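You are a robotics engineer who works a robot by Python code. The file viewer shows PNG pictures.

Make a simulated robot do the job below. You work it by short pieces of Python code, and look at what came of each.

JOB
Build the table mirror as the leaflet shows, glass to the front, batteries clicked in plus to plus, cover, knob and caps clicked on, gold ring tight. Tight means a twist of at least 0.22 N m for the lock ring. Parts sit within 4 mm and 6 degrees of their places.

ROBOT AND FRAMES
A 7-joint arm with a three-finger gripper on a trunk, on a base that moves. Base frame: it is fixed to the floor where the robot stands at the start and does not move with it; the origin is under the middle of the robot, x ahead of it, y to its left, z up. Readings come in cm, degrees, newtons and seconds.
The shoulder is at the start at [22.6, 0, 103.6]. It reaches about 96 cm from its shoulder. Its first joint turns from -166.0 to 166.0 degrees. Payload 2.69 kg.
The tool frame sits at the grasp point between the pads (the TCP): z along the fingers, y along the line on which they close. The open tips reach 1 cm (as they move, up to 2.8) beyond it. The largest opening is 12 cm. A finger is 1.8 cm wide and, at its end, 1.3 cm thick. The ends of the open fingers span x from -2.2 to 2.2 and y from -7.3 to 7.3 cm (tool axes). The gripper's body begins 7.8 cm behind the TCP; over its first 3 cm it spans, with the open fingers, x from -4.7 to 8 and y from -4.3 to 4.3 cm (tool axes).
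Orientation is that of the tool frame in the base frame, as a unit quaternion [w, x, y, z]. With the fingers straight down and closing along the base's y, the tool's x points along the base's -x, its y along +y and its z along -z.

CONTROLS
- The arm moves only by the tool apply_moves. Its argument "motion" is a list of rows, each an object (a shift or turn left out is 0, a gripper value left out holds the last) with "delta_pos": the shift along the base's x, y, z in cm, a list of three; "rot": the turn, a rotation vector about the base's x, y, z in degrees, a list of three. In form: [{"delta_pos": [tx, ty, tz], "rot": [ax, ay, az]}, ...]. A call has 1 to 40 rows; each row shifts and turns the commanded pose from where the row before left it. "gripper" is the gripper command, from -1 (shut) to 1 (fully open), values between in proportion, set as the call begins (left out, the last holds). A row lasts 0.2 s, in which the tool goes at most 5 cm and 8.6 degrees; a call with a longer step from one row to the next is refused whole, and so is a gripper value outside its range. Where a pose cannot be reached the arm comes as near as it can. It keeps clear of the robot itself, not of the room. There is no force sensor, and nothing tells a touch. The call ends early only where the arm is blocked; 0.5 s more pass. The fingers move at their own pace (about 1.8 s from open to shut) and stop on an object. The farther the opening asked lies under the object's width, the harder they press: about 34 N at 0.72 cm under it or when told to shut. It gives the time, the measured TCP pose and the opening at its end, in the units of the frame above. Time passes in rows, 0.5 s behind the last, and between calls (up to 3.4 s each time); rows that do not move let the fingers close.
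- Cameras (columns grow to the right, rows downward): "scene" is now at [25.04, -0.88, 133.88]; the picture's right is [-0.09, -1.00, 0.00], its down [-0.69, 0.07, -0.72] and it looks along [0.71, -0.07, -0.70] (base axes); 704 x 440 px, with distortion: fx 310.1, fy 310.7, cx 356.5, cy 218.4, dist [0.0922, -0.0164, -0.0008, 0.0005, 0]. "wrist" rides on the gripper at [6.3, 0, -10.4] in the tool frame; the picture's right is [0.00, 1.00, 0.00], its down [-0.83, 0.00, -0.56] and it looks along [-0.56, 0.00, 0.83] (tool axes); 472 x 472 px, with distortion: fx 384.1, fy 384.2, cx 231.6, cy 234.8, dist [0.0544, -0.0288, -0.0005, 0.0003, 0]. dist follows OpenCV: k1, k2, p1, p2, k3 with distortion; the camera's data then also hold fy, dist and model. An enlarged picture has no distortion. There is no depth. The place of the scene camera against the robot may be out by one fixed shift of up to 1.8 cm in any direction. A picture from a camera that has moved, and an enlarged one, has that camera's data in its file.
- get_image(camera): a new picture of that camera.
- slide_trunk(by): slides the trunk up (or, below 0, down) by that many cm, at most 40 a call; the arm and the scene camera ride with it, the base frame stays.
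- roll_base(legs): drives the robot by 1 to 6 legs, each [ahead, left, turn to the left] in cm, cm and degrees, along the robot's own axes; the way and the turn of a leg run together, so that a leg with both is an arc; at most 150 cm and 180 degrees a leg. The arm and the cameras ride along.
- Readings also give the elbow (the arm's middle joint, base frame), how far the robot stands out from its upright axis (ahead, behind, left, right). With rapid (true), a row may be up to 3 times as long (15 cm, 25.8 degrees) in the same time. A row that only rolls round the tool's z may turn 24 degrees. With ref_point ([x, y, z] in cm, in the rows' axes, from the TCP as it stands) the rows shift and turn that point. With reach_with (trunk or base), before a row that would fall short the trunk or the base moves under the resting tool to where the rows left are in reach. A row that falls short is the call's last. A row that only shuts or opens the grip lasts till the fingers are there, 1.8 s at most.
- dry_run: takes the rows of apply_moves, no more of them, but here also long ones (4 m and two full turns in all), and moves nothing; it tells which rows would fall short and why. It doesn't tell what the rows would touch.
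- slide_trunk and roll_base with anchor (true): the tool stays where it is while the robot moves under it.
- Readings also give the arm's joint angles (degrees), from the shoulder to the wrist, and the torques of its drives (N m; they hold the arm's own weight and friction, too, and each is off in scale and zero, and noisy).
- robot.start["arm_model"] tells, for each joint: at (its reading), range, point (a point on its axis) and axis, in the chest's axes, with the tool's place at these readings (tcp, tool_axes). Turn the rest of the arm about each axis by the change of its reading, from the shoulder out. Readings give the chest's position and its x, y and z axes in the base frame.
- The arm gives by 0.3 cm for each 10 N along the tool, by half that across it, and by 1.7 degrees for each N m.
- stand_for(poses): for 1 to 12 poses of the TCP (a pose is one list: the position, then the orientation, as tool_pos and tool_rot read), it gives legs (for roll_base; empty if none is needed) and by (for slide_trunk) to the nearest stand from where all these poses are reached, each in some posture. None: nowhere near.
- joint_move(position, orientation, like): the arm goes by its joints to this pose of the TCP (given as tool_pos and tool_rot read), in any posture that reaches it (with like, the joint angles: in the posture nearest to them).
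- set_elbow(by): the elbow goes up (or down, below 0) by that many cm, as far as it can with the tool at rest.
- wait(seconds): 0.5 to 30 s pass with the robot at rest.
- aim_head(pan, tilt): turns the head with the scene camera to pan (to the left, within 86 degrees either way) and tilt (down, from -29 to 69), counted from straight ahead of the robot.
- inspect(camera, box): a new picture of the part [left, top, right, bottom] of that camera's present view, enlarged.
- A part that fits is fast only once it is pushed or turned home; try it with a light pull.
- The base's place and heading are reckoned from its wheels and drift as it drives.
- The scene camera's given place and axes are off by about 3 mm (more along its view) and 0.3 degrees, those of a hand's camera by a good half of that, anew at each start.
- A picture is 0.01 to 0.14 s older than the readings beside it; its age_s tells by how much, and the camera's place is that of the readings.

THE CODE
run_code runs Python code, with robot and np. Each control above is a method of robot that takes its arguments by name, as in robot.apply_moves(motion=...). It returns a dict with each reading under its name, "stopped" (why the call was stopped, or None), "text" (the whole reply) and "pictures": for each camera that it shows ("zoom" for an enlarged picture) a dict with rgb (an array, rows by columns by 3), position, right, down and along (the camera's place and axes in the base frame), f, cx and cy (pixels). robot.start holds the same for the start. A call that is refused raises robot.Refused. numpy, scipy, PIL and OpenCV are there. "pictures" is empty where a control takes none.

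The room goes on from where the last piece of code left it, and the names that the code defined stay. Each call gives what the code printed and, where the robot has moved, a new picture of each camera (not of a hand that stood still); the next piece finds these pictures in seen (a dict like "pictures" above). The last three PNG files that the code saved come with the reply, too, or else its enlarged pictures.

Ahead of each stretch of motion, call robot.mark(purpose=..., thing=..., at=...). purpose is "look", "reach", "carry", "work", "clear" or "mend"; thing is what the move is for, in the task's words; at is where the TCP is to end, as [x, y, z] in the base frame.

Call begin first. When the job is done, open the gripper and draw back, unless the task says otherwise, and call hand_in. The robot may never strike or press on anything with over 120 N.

Request:
begin()

```text
The code runs in /workdir/runs/start0.
clock: 0.0
tool_pos: [53.89, 29.66, 104.53]
tool_rot: [0.001, 0.0, 1.0, 0.0]
grip_width: 12.01
joint angles: [17.2, 118.7, -73.2, 104.8, -57.8, 97.0, -86.0]
joint torques: [-0.3, 11.86, 6.88, -3.9, 0.03, -0.17, 0.08]
elbow: [53.23, -6.1, 121.75]
trunk travel left (down, up): [-61.3, 0.0]
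robot x, y, heading: [-0.19, -0.27, -0.0]
stands out: [61.5, 30.6, 37.8, 30.6]
chest position: [12.68, 0.04, 103.61]
chest axes: [[1.0, 0.0, 0.0], [0.0, 1.0, 0.0], [0.0, 0.0, 1.0]]
head pan, tilt: [-5.4, 44.2]
at 0 s; pictures: scene, wrist
```

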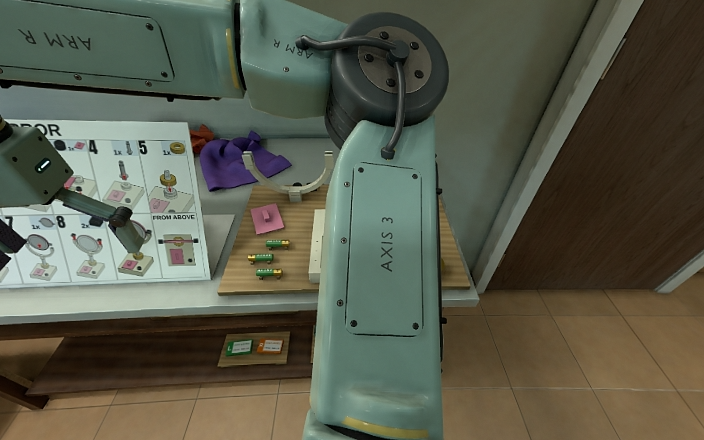

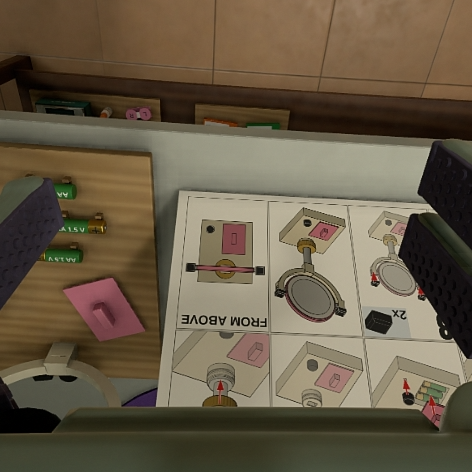

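```python
print({k:v for k,v in robot.start.items() if k not in('pictures','text')})
for c,p in robot.start['pictures'].items():
    print(c,{k:v for k,v in p.items() if k!='rgb'})
r=robot.inspect(camera='scene',box=[0,110,220,300])
print(r['text'])
```

```text
{'stopped': None, 'clock': 0.0, 'tool_pos': [53.89, 29.66, 104.53], 'tool_rot': [0.001, 0.0, 1.0, 0.0], 'grip_width': 12.01, 'joint angles': [17.2, 118.7, -73.2, 104.8, -57.8, 97.0, -86.0], 'joint torques': [-0.3, 11.86, 6.88, -3.9, 0.03, -0.17, 0.08], 'elbow': [53.23, -6.1, 121.75], 'trunk travel left (down, up)': [-61.3, 0.0], 'robot x, y, heading': [-0.19, -0.27, -0.0], 'stands out': [61.5, 30.6, 37.8, 30.6], 'chest position': [12.68, 0.04, 103.61], 'chest axes': [[1.0, 0.0, 0.0], [0.0, 1.0, 0.0], [0.0, 0.0, 1.0]], 'head pan, tilt': [-5.4, 44.2], 'arm_model': {'at': [17.19, 118.68, -73.2, 104.8, -57.82, 97.02, -86.0], 'range': [[-164.0, 164.0], [-66.0, 124.0], [-147.0, 147.0], [2.0, 147.0], [-164.0, 164.0], [-115.0, 115.0], [-172.0, 172.0]], 'point': [[10.0, 0.0, 10.0], [10.0, 0.0, 0.0], [19.05, -2.8, 5.18], [40.7, -5.96, 18.17], [42.91, 5.42, 21.45], [41.23, 29.66, 24.45], [41.23, 29.66, 17.45]], 'axis': [[0.0, 0.0, -1.0], [-0.2955, -0.9553, 0.0], [0.8382, -0.2592, 0.4799], [-0.5243, -0.1403, 0.8399], [-0.0686, 0.9901, 0.1226], [-0.9976, -0.0691, -0.0001], [0.0001, 0.0003, -1.0]], 'slides': [False, False, False, False, False, False, False], 'tcp': [41.23, 29.66, 0.91], 'tool_axes': [[-1.0, 0.0006, -0.0001], [0.0006, 1.0, 0.0003], [0.0001, 0.0003, -1.0]]}}
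scene {'position': array([ 25.04,  -0.88, 133.88]), 'right': array([-0.0933, -0.9956,  0.    ]), 'down': array([-0.6938,  0.065 , -0.7173]), 'along': array([ 0.7141, -0.0669, -0.6968]), 'f': 310.1, 'cx': 356.5, 'cy': 218.4, 'fy': 310.7, 'dist': array([ 0.0922, -0.0164, -0.0008,  0.0005,  0.    ]), 'model': 'radial', 'age_s': 0.103}
wrist {'position': array([ 47.51,  29.6 , 114.96]), 'right': array([-3.7e-03,  1.0e+00,  5.0e-04]), 'down': array([0.8309, 0.0028, 0.5564]), 'along': array([ 0.5564,  0.0025, -0.8309]), 'f': 384.1, 'cx': 231.6, 'cy': 234.8, 'fy': 384.2, 'dist': array([ 0.0544, -0.0288, -0.0005,  0.0003,  0.    ]), 'model': 'radial', 'age_s': 0.085}
2.39 times; it has an f, cx and cy of its own
at 0 s; pictures: 002_zoom.png
```

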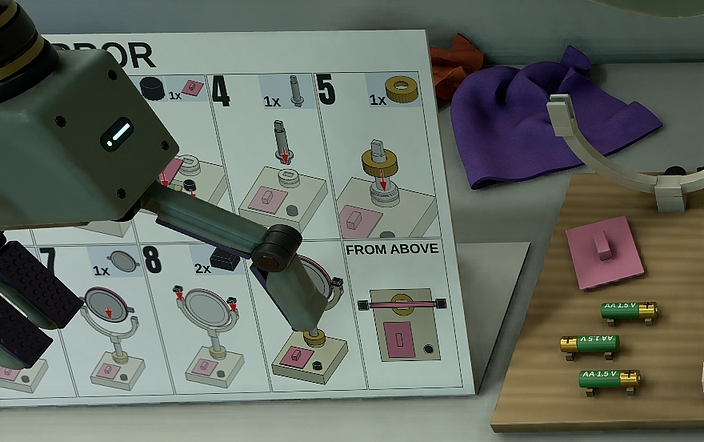

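```python
from PIL import Image
import cv2
def save(p,name,rot=0,scale=1):
    im=Image.fromarray(np.asarray(p['rgb']).astype('uint8'))
    if rot: im=im.rotate(rot,expand=True)
    if scale!=1: im=im.resize((int(im.width*scale),int(im.height*scale)),Image.LANCZOS)
    im.save(name)
def zoom(cam,box,name=None,rot=0,scale=1):
    r=robot.inspect(camera=cam,box=box)
    p=r['pictures']['zoom']
    if name: save(p,name,rot,scale)
    return p
p=zoom('wrist',[160,180,330,350],'a.png',180,1.5)
p=zoom('wrist',[300,180,472,352],'b.png',180,1.5)
p=zoom('wrist',[300,300,472,472],'c.png',180,1.5)
```

```text
at 0 s; pictures: a.png, b.png, c.png
```

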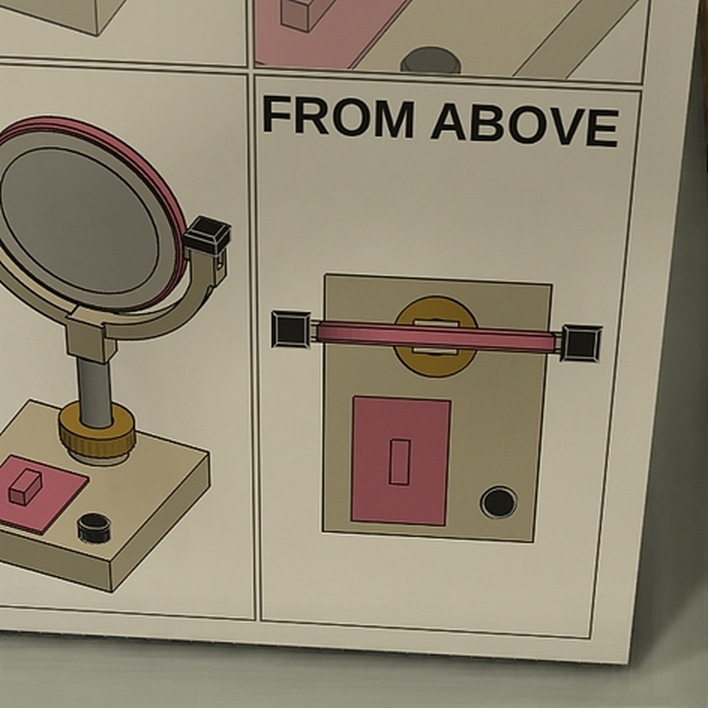

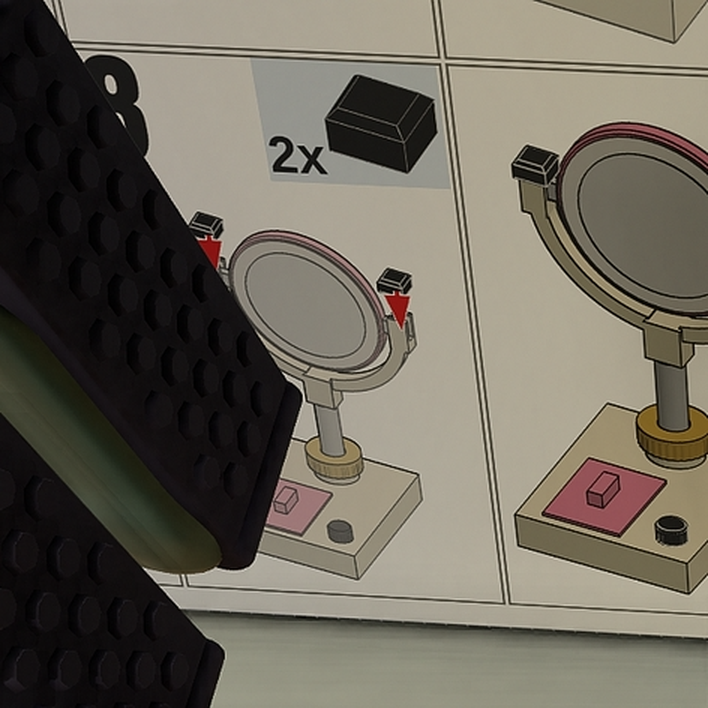

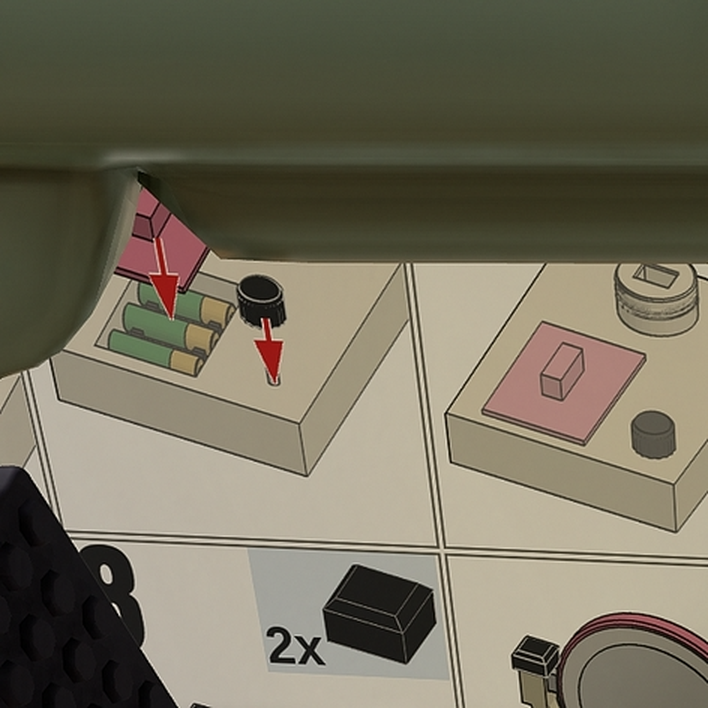

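```python
robot.mark(purpose='look',thing='leaflet',at=[53.89,29.66,104.53])
r=robot.aim_head(pan=35,tilt=42)
print(r['text'])
```

```text
clock: 1.5
tool_pos: [53.89, 29.67, 104.53]
tool_rot: [0.001, 0.0, 1.0, 0.0]
grip_width: 12.01
joint angles: [17.2, 118.7, -73.2, 104.8, -57.8, 97.0, -86.0]
joint torques: [-0.56, 11.31, 7.08, -3.83, -0.03, -0.2, 0.06]
elbow: [53.23, -6.1, 121.75]
trunk travel left (down, up): [-61.3, 0.0]
robot x, y, heading: [-0.19, -0.27, -0.0]
stands out: [61.5, 30.6, 37.8, 30.6]
chest position: [12.68, 0.04, 103.61]
chest axes: [[1.0, 0.0, 0.0], [0.0, 1.0, 0.0], [0.0, 0.0, 1.0]]
head pan, tilt: [35.0, 42.1]
at 1 s; pictures: scene, wrist
```

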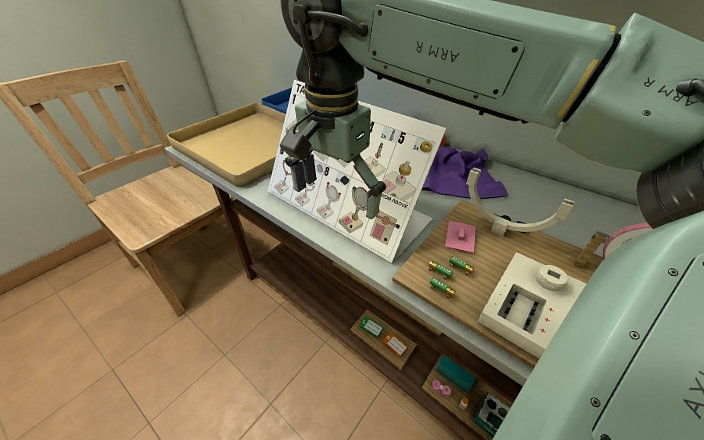

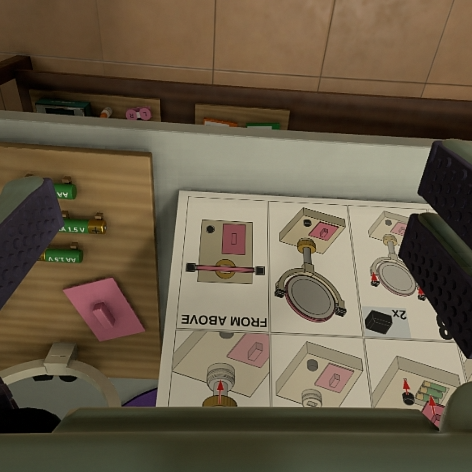

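```python
S1=seen['scene']
print({k:v for k,v in S1.items() if k!='rgb'})
Z1=zoom('scene',[470,240,600,360],'a.png')
Z2=zoom('scene',[410,160,640,310],'b.png')
Z3=zoom('scene',[260,70,460,270],'c.png',0,1.8)
```

```text
{'position': array([ 23.54,   5.56, 134.23]), 'right': array([ 0.5737, -0.8191,  0.    ]), 'down': array([-0.5486, -0.3843, -0.7425]), 'along': array([ 0.6082,  0.426 , -0.6698]), 'f': 310.1, 'cx': 356.5, 'cy': 218.4, 'fy': 310.7, 'dist': array([ 0.0922, -0.0164, -0.0008,  0.0005,  0.    ]), 'model': 'radial', 'age_s': 0.106}
at 1 s; pictures: a.png, b.png, c.png
```

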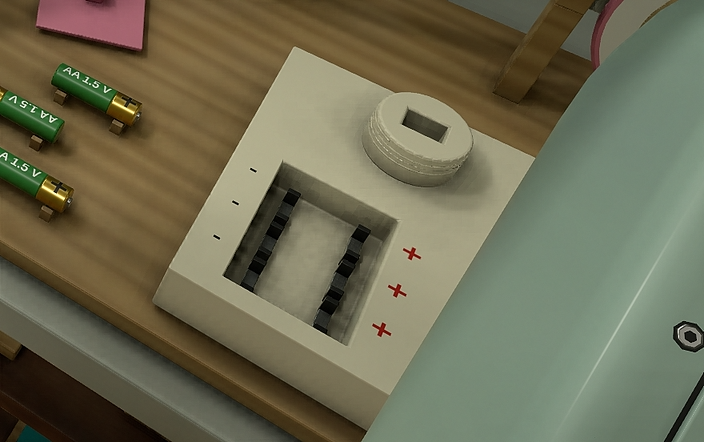

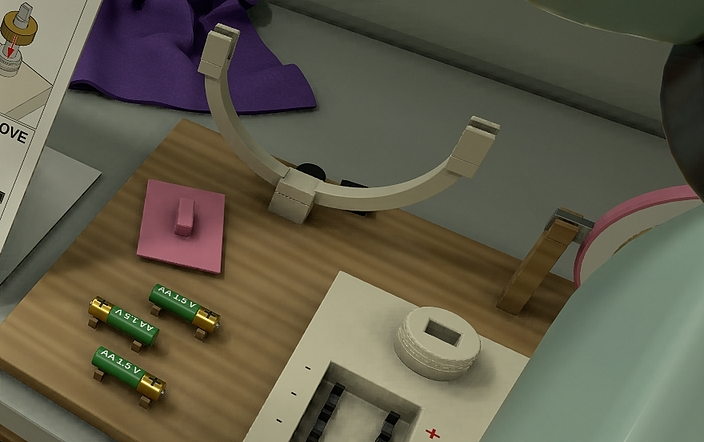

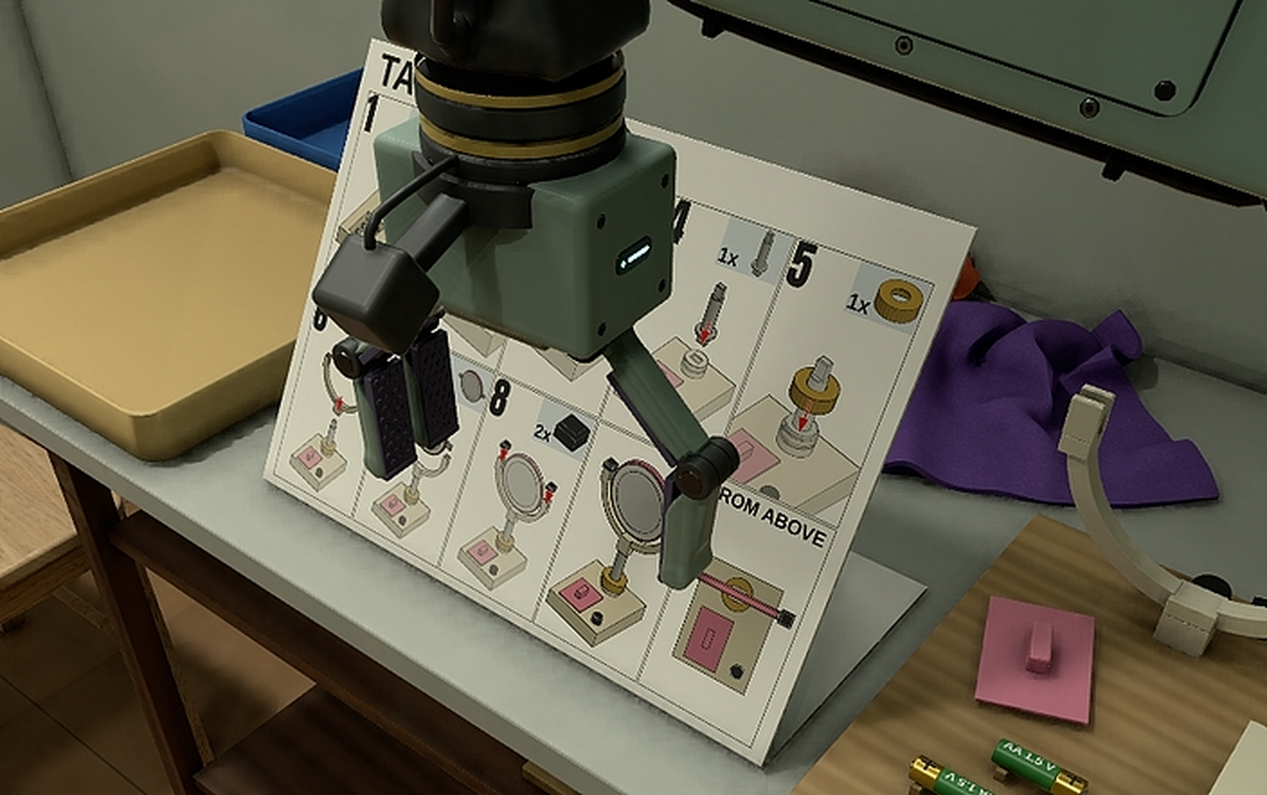

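```python
from scipy.spatial.transform import Rotation as R
np.set_printoptions(precision=2,suppress=True,linewidth=160)
def Kof(p):
    return np.array([[p['f'],0,p['cx']],[0,p.get('fy',p['f']),p['cy']],[0,0,1.]])
def Rc(p):
    return np.array([p['right'],p['down'],p['along']],float).T
def ray(p,u,v):
    d=p.get('dist',None)
    if d is not None:
        xy=cv2.undistortPoints(np.array([[[u,v]]],float),Kof(p),np.array(d,float))[0,0]
    else:
        xy=np.array([(u-p['cx'])/p['f'],(v-p['cy'])/p.get('fy',p['f'])])
    w=Rc(p)@np.array([xy[0],xy[1],1.]); return np.array(p['position'],float),w/np.linalg.norm(w)
def onz(p,u,v,z):
    o,d=ray(p,u,v); return o+d*(z-o[2])/d[2]
def onplane(p,u,v,p0,n):
    o,d=ray(p,u,v); n=np.array(n,float); return o+d*np.dot(np.array(p0)-o,n)/np.dot(d,n)
def proj(p,X):
    X=np.atleast_2d(np.array(X,float)); c=(X-p['position'])@Rc(p)
    d=p.get('dist',None)
    uv,_=cv2.projectPoints(c.reshape(-1,1,3),np.zeros(3),np.zeros(3),Kof(p),np.array(d,float) if d is not None else np.zeros(5))
    return uv.reshape(-1,2)
def tri(*obs):
    A=np.zeros((3,3));b=np.zeros(3);rs=[]
    for p,u,v in obs:
        o,d=ray(p,u,v);M=np.eye(3)-np.outer(d,d);A+=M;b+=M@o;rs.append((o,M))
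    X=np.linalg.solve(A,b); return X,np.array([np.linalg.norm(M@(X-o)) for o,M in rs])
S0=robot.start['pictures']['scene'];W0=robot.start['pictures']['wrist']
print({k:v for k,v in Z2.items() if k!='rgb'})
ZW=zoom('wrist',[20,140,200,400],'a.png',0,1)
print(ZW['rgb'].shape)
print(tri((Z2,220,273),(W0,63,289)))
print(tri((Z2,137,255),(W0,112,277)))
print(tri((Z2,148,180),(W0,146,330)))
print(tri((Z2,225,195),(W0,100,341)))
print(tri((Z2,137,255),(W0,112,277),(S0,256,234)))
```

```text
{'position': array([ 23.54,   5.56, 134.23]), 'right': array([ 0.57, -0.82,  0.  ]), 'down': array([-0.55, -0.38, -0.74]), 'along': array([ 0.61,  0.43, -0.67]), 'f': 922.6, 'cx': -124.4, 'cy': 172.2, 'age_s': 0.106}
(472, 472, 3)
(array([76.51, 10.96, 82.29]), array([0.17, 0.17]))
(array([74.55, 16.76, 82.49]), array([0.23, 0.23]))
(array([82.92, 19.42, 82.51]), array([0.16, 0.16]))
(array([84.84, 13.57, 82.49]), array([0.16, 0.16]))
(array([74.35, 16.84, 82.8 ]), array([0.31, 0.18, 0.16]))
at 1 s; pictures: a.png
```

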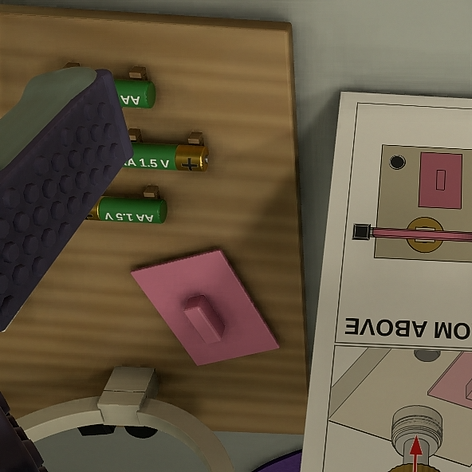

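```python
print('leaflet BR',tri((Z3,765/1.8,766/1.8),(W0,180,190),(S0,210.5,279)))
print('leaflet TR',tri((Z3,977/1.8,228/1.8),(S0,187,122)))
print('board FL',tri((S1,393,279),(W0,151,151),(S0,218,293)))
print('bat mid plus tip',tri((Z2,88,305),(ZW,207,158)))
print('bat far neg',tri((Z2,152,293),(ZW,165,210)))
print('bat near neg',tri((Z2,96,356),(ZW,153,93)))
for n,uv in dict(BL=(294,46),FL=(168,267),bay1=(283,161),bay2=(399,219),bay3=(349,345),bay4=(223,277)).items():
    print(n,onz(Z1,*uv,85.5))
print(onz(Z1,153,302,82.1))
AM=robot.start['arm_model']
def fk(q,chest=(12.68,0.04,103.61),pts=False):
    Rr=np.eye(3);t=np.zeros(3);P=[]
    for i in range(7):
        a=np.array(AM['axis'][i],float);a/=np.linalg.norm(a);p=np.array(AM['point'][i],float)
        P.append(Rr@p+t+chest)
        Ri=R.from_rotvec(a*np.radians(q[i]-AM['at'][i])).as_matrix()
        t=Rr@(p-Ri@p)+t;Rr=Rr@Ri
    T=Rr@np.array(AM['tcp'])+t+chest;O=Rr@np.array(AM['tool_axes']).T
    return (T,O,np.array(P)) if pts else (T,O)
print(fk(AM['at'],pts=True))
```

```text
leaflet BR (array([64.74, 24.66, 80.93]), array([0.2 , 0.23, 0.15]))
leaflet TR (array([ 78.95,  23.61, 107.05]), array([0.11, 0.11]))
board FL (array([60.78, 22.29, 81.31]), array([0.23, 0.05, 0.19]))
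bat mid plus tip (array([67.55, 17.51, 83.09]), array([0.36, 0.36]))
bat far neg (array([71.43, 14.29, 82.73]), array([0.25, 0.25]))
bat near neg (array([64.03, 15.21, 82.59]), array([0.27, 0.27]))
BL [78.14  3.8  85.5 ]
FL [60.48  4.94 85.5 ]
bay1 [69.78  2.18 85.5 ]
bay2 [69.48 -3.36 85.5 ]
bay3 [61.24 -2.93 85.5 ]
bay4 [61.43  2.67 85.5 ]
[60.73  4.85 82.1 ]
(array([ 53.91,  29.7 , 104.52]), array([[-1.,  0.,  0.],
       [ 0.,  1.,  0.],
       [-0.,  0., -1.]]), array([[ 22.68,   0.04, 113.61],
       [ 22.68,   0.04, 103.61],
       [ 31.73,  -2.76, 108.79],
       [ 53.38,  -5.92, 121.78],
       [ 55.59,   5.46, 125.06],
       [ 53.91,  29.7 , 128.06],
       [ 53.91,  29.7 , 121.06]]))
at 1 s; pictures: none, as the robot has not moved
```

```python
def q2R(q): return R.from_quat([q[1],q[2],q[3],q[0]])
def R2q(r):
    x,y,z,w=r.as_quat(); return [float(w),float(x),float(y),float(z)]
R0=q2R([0,0,1,0])
def down(yaw): return R.from_euler('z',yaw,degrees=True)*R0   # yaw 0: camera toward robot; -90: camera on +y; +90: camera on -y
ST=dict(pos=np.array([53.89,29.66,104.53]),rot=down(0),last=None)
def G(w): return float(np.clip(w/6-1,-1,1))
def rows_to(p0,r0,p1,r1,vmax=4.5,wmax=8.0,n=None):
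    d=np.array(p1,float)-p0; rv=(r1*r0.inv()).as_rotvec(degrees=True)
    k=max(1,int(np.ceil(max(np.linalg.norm(d)/vmax,np.linalg.norm(rv)/wmax)-1e-9)))
    if n: k=max(k,n)
    return [dict(delta_pos=[float(x) for x in d/k],rot=[float(x) for x in rv/k]) for _ in range(k)]
def plan(wps):
    p,r=ST['pos'].copy(),ST['rot'];rows=[]
    for w in wps:
        p1=np.array(w[0],float) if w[0] is not None else p; r1=w[1] if len(w)>1 and w[1] is not None else r
        kw=w[2] if len(w)>2 else {}
        rows+=rows_to(p,r,p1,r1,**kw);p,r=p1,r1
    return rows,p,r
def show(r):
    ST['last']=r
    e=(q2R(r['tool_rot'])*ST['rot'].inv()).as_rotvec(degrees=True)
    print('t',r['clock'],'pos',r['tool_pos'],'err',np.array(r['tool_pos'])-ST['pos'],'roterr',e,'grip',r['grip_width'],'stopped',r['stopped'])
    print('  q',r['joint angles'],'tq',r['joint torques'],'elbow',r['elbow'],'chest',r['chest position'])
def go(*wps,grip=None,dry=False,**kw):
    rows,p,r=plan(wps)
    if dry:
        print(robot.dry_run(motion=rows)['text']);return
    a=dict(motion=rows,**kw)
    if grip is not None: a['gripper']=G(grip)
    res=robot.apply_moves(**a)
    ST['pos'],ST['rot']=p,r
    show(res)
    if res['stopped']: print(res['text'])
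    return res
go(([66,10,103],down(-90)),dry=True)
robot.mark(purpose='reach',thing='first battery',at=[66,10,103])
r=go(([66,10,103],down(-90)))
print(r['text'])
```

```text
every row is in reach
t 4.3 pos [65.81, 9.92, 103.01] err [-0.19 -0.08  0.01] roterr [ 0.24  0.08 -0.  ] grip 12.01 stopped None
  q [45.2, 114.0, -73.3, 103.8, -62.2, 98.9, -25.7] tq [-0.82, 13.26, 7.15, -2.83, -0.12, -0.08, 0.11] elbow [47.89, -20.93, 119.26] chest [12.67, 0.02, 103.67]
clock: 4.3
tool_pos: [65.81, 9.92, 103.01]
tool_rot: [-0.002, 0.707, 0.707, 0.001]
grip_width: 12.01
joint angles: [45.2, 114.0, -73.3, 103.8, -62.2, 98.9, -25.7]
joint torques: [-0.82, 13.26, 7.15, -2.83, -0.12, -0.08, 0.11]
elbow: [47.89, -20.93, 119.26]
joints allow a turn about the tool's z of: [200.0, -150.0]
trunk travel left (down, up): [-61.3, 0.0]
robot x, y, heading: [-0.19, -0.27, -0.0]
stands out: [74.1, 30.6, 30.6, 30.6]
chest position: [12.67, 0.02, 103.67]
chest axes: [[1.0, 0.0, 0.0], [0.0, 1.0, 0.0], [0.0, 0.0, 1.0]]
head pan, tilt: [35.0, 42.1]
at 4 s; pictures: scene, wrist
```

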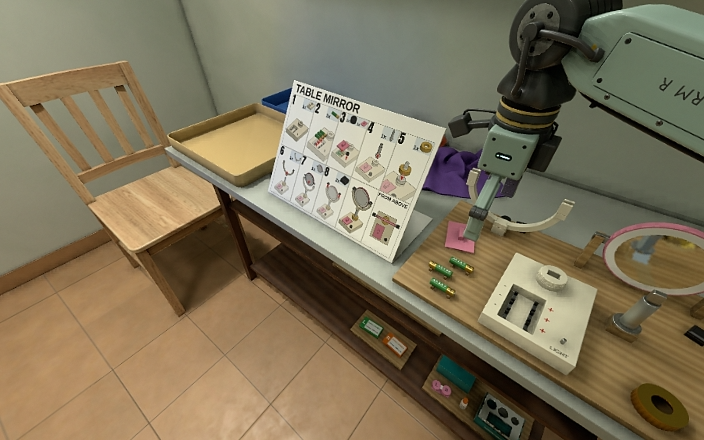

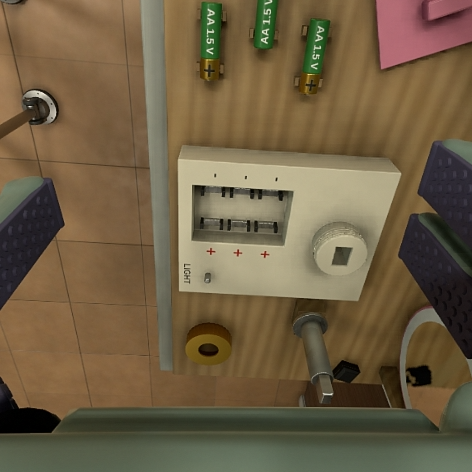

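```python
S2=seen['scene'];W2=seen['wrist']
a=zoom('scene',[278,85,378,175],'a.png',0,2.2)
b=zoom('scene',[345,105,445,205],'b.png',0,2.2)
c=zoom('scene',[262,140,372,240],'c.png',0,2.2)
```

```text
at 4 s; pictures: a.png, b.png, c.png
```

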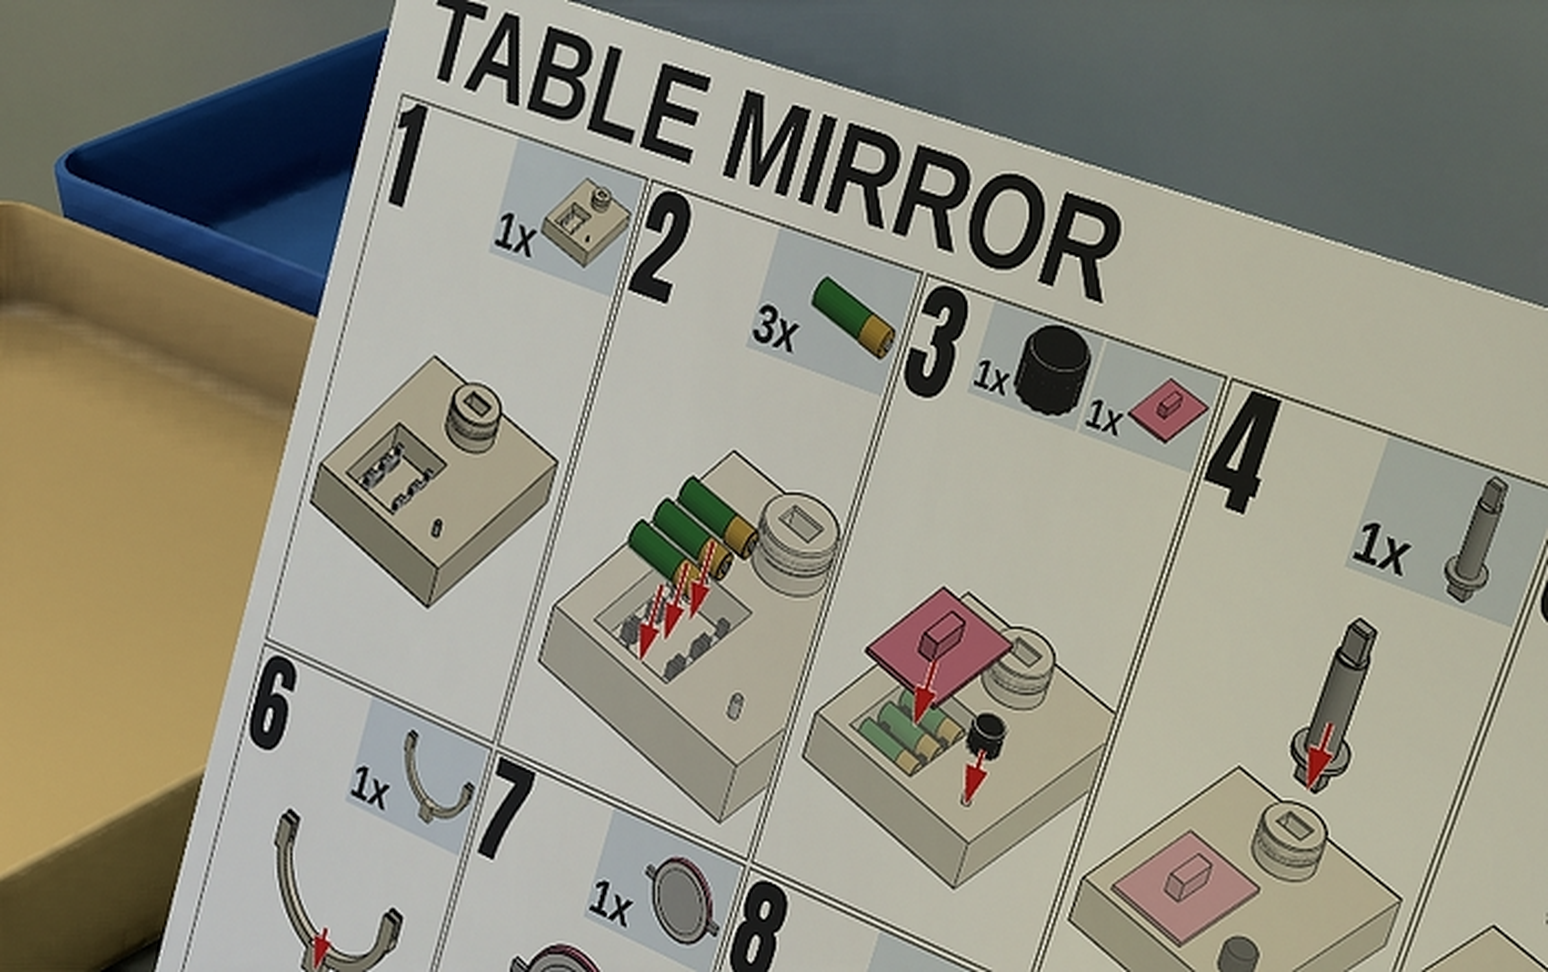

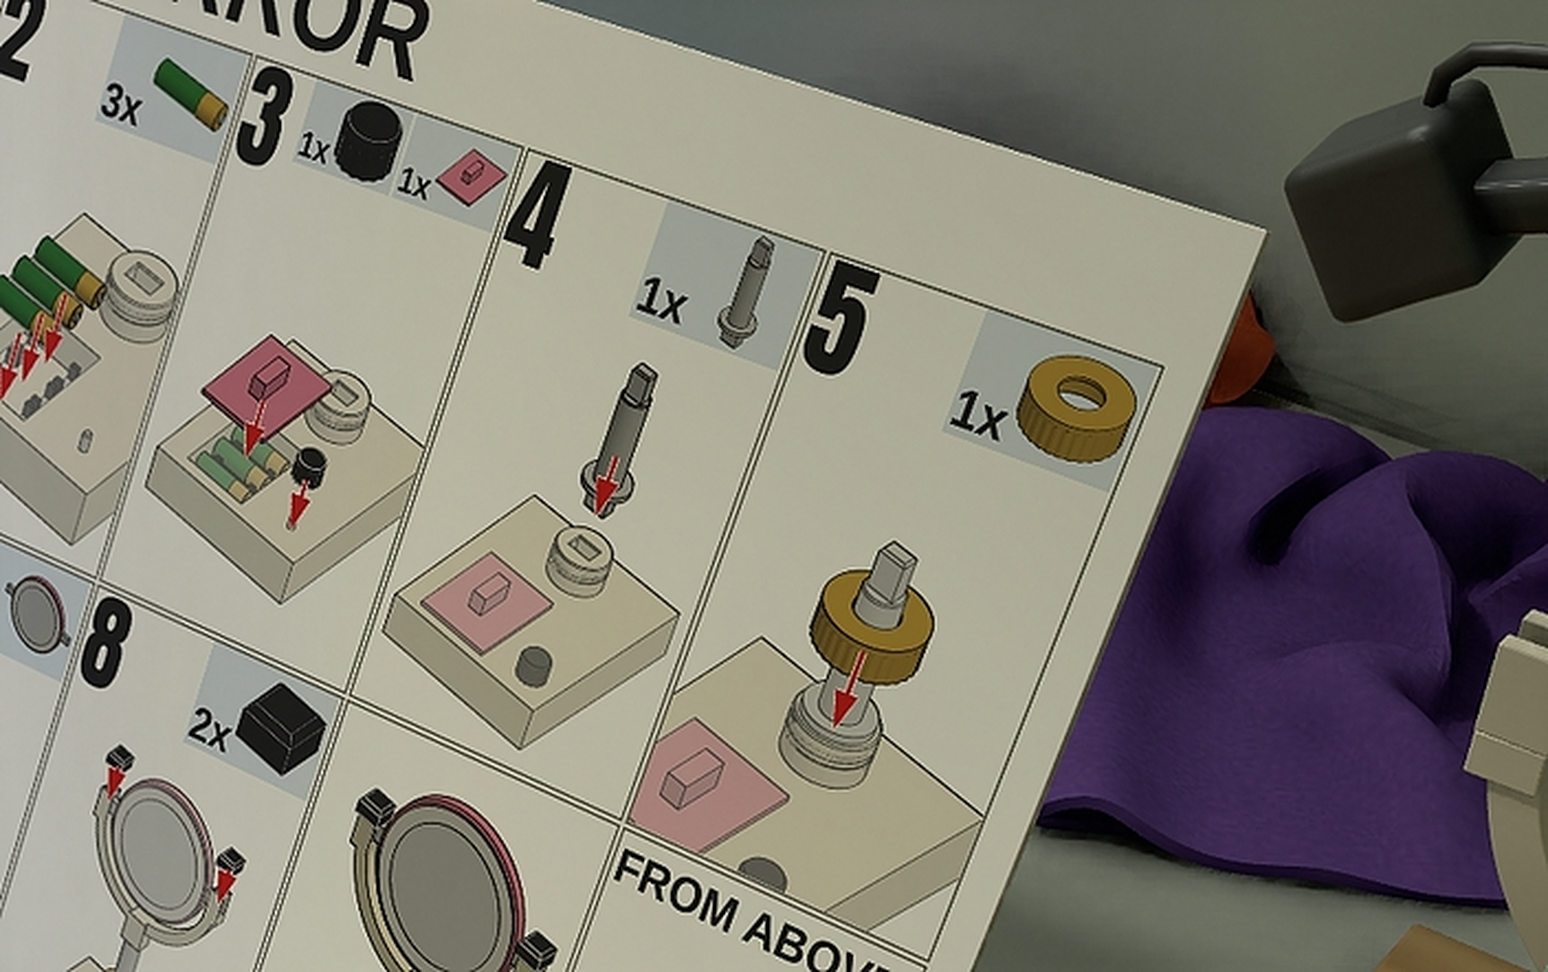

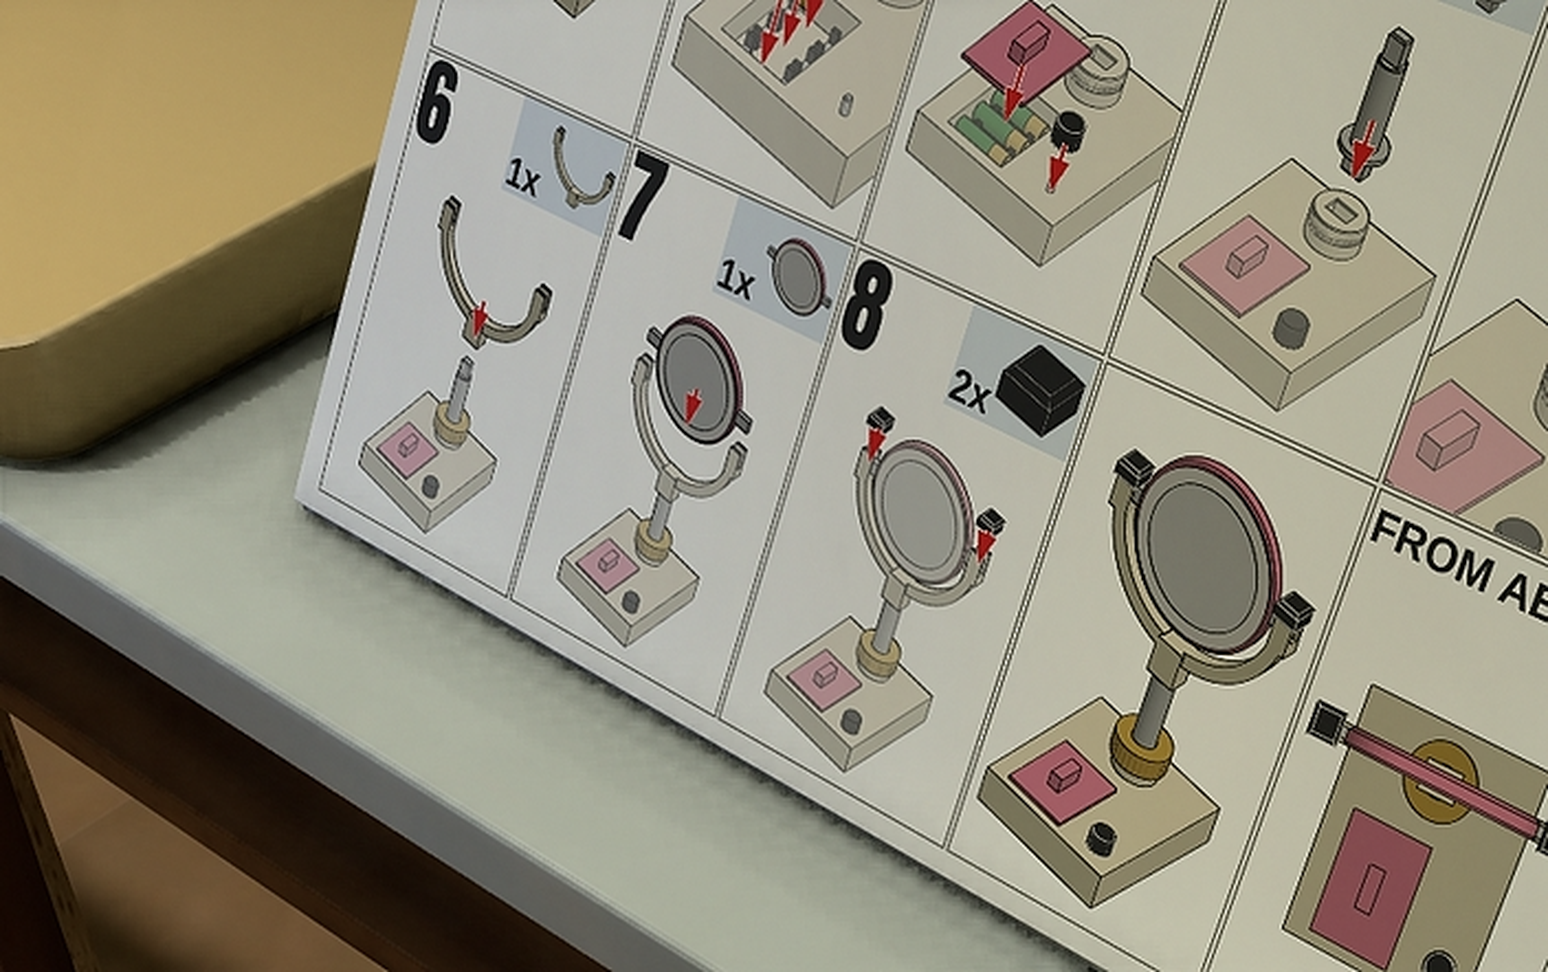

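```python
A1=zoom('scene',[470,245,610,380],'a.png',0,2)
A2=zoom('scene',[570,210,704,350],'b.png',0,2)
A3=zoom('scene',[590,280,704,440],'c.png',0,2)
A4=zoom('scene',[420,215,500,300])
A5=zoom('scene',[460,160,580,245])
```

```text
at 4 s; pictures: a.png, b.png, c.png
```

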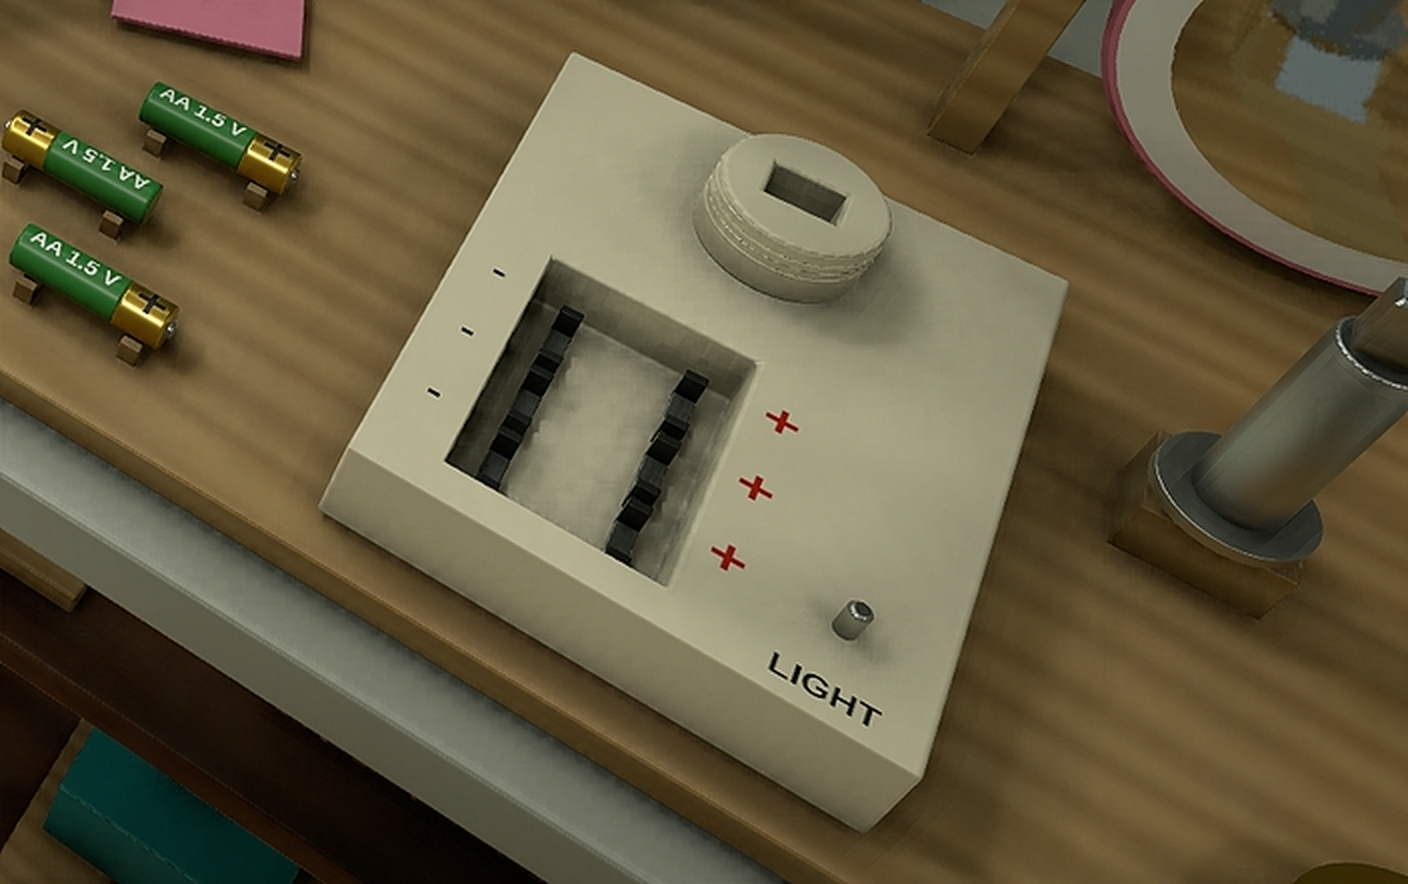

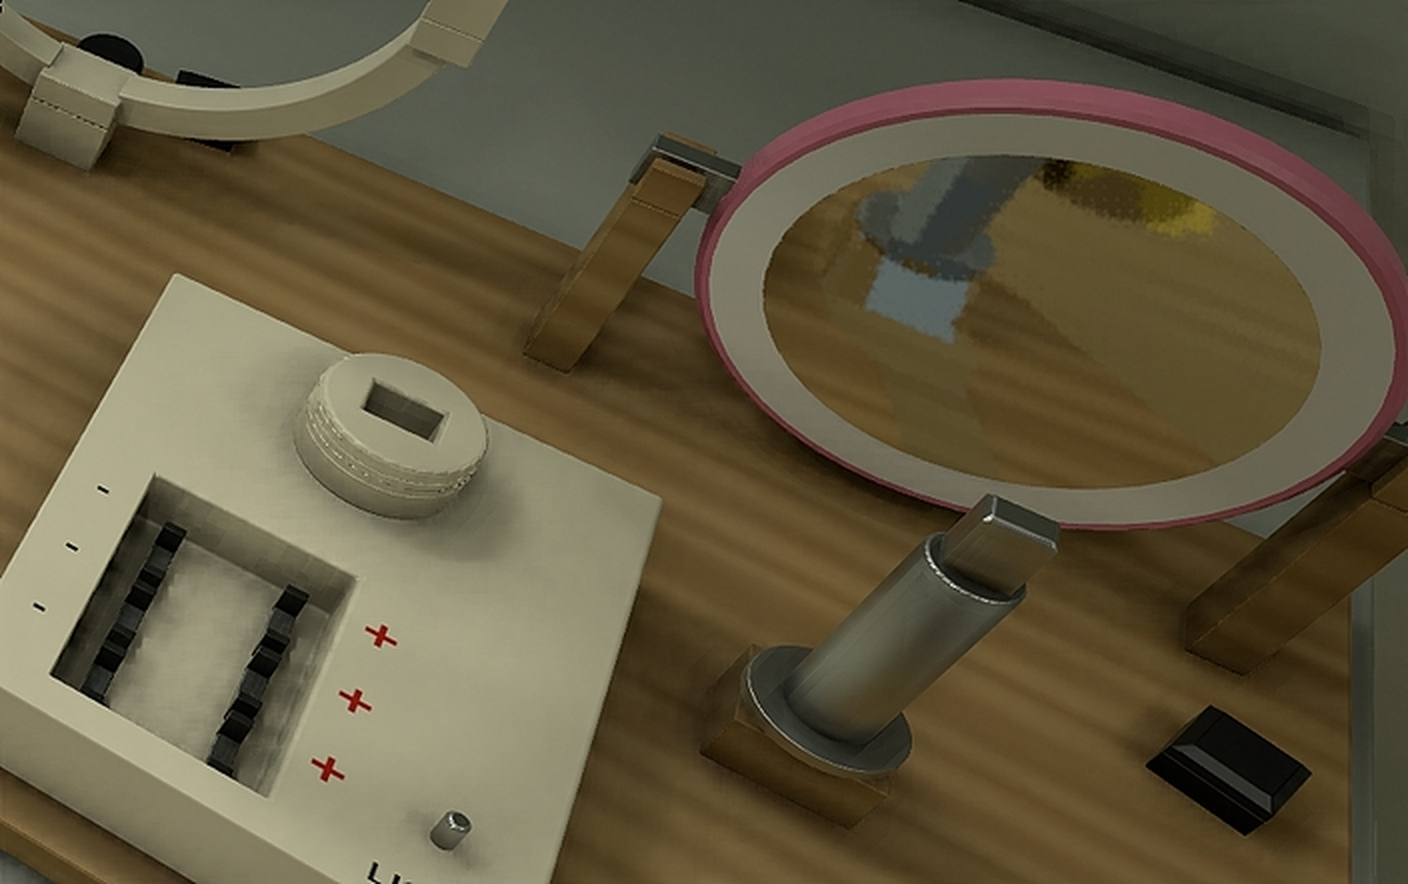

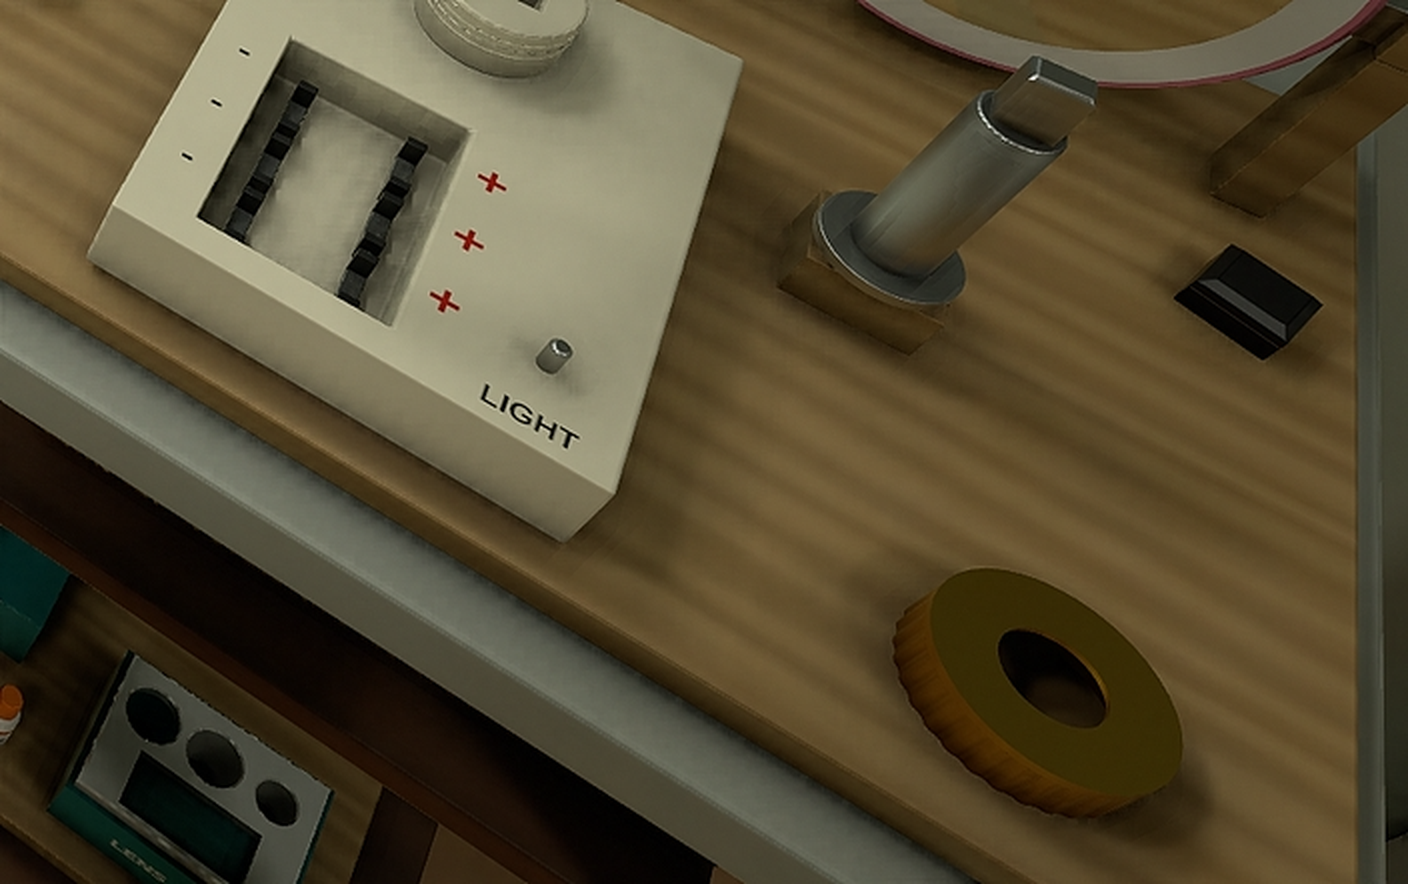

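```python
B1=zoom('wrist',[165,110,410,355],'a.png',0,2)
B2=zoom('wrist',[185,160,305,280],'b.png',0,2)
B3=zoom('wrist',[190,0,340,150],'c.png',0,2)
B4=zoom('wrist',[280,290,400,410])
B5=zoom('wrist',[300,205,380,285])
B6=zoom('wrist',[170,250,250,330])
B7=zoom('wrist',[170,305,250,385])
```

```text
at 4 s; pictures: a.png, b.png, c.png
```

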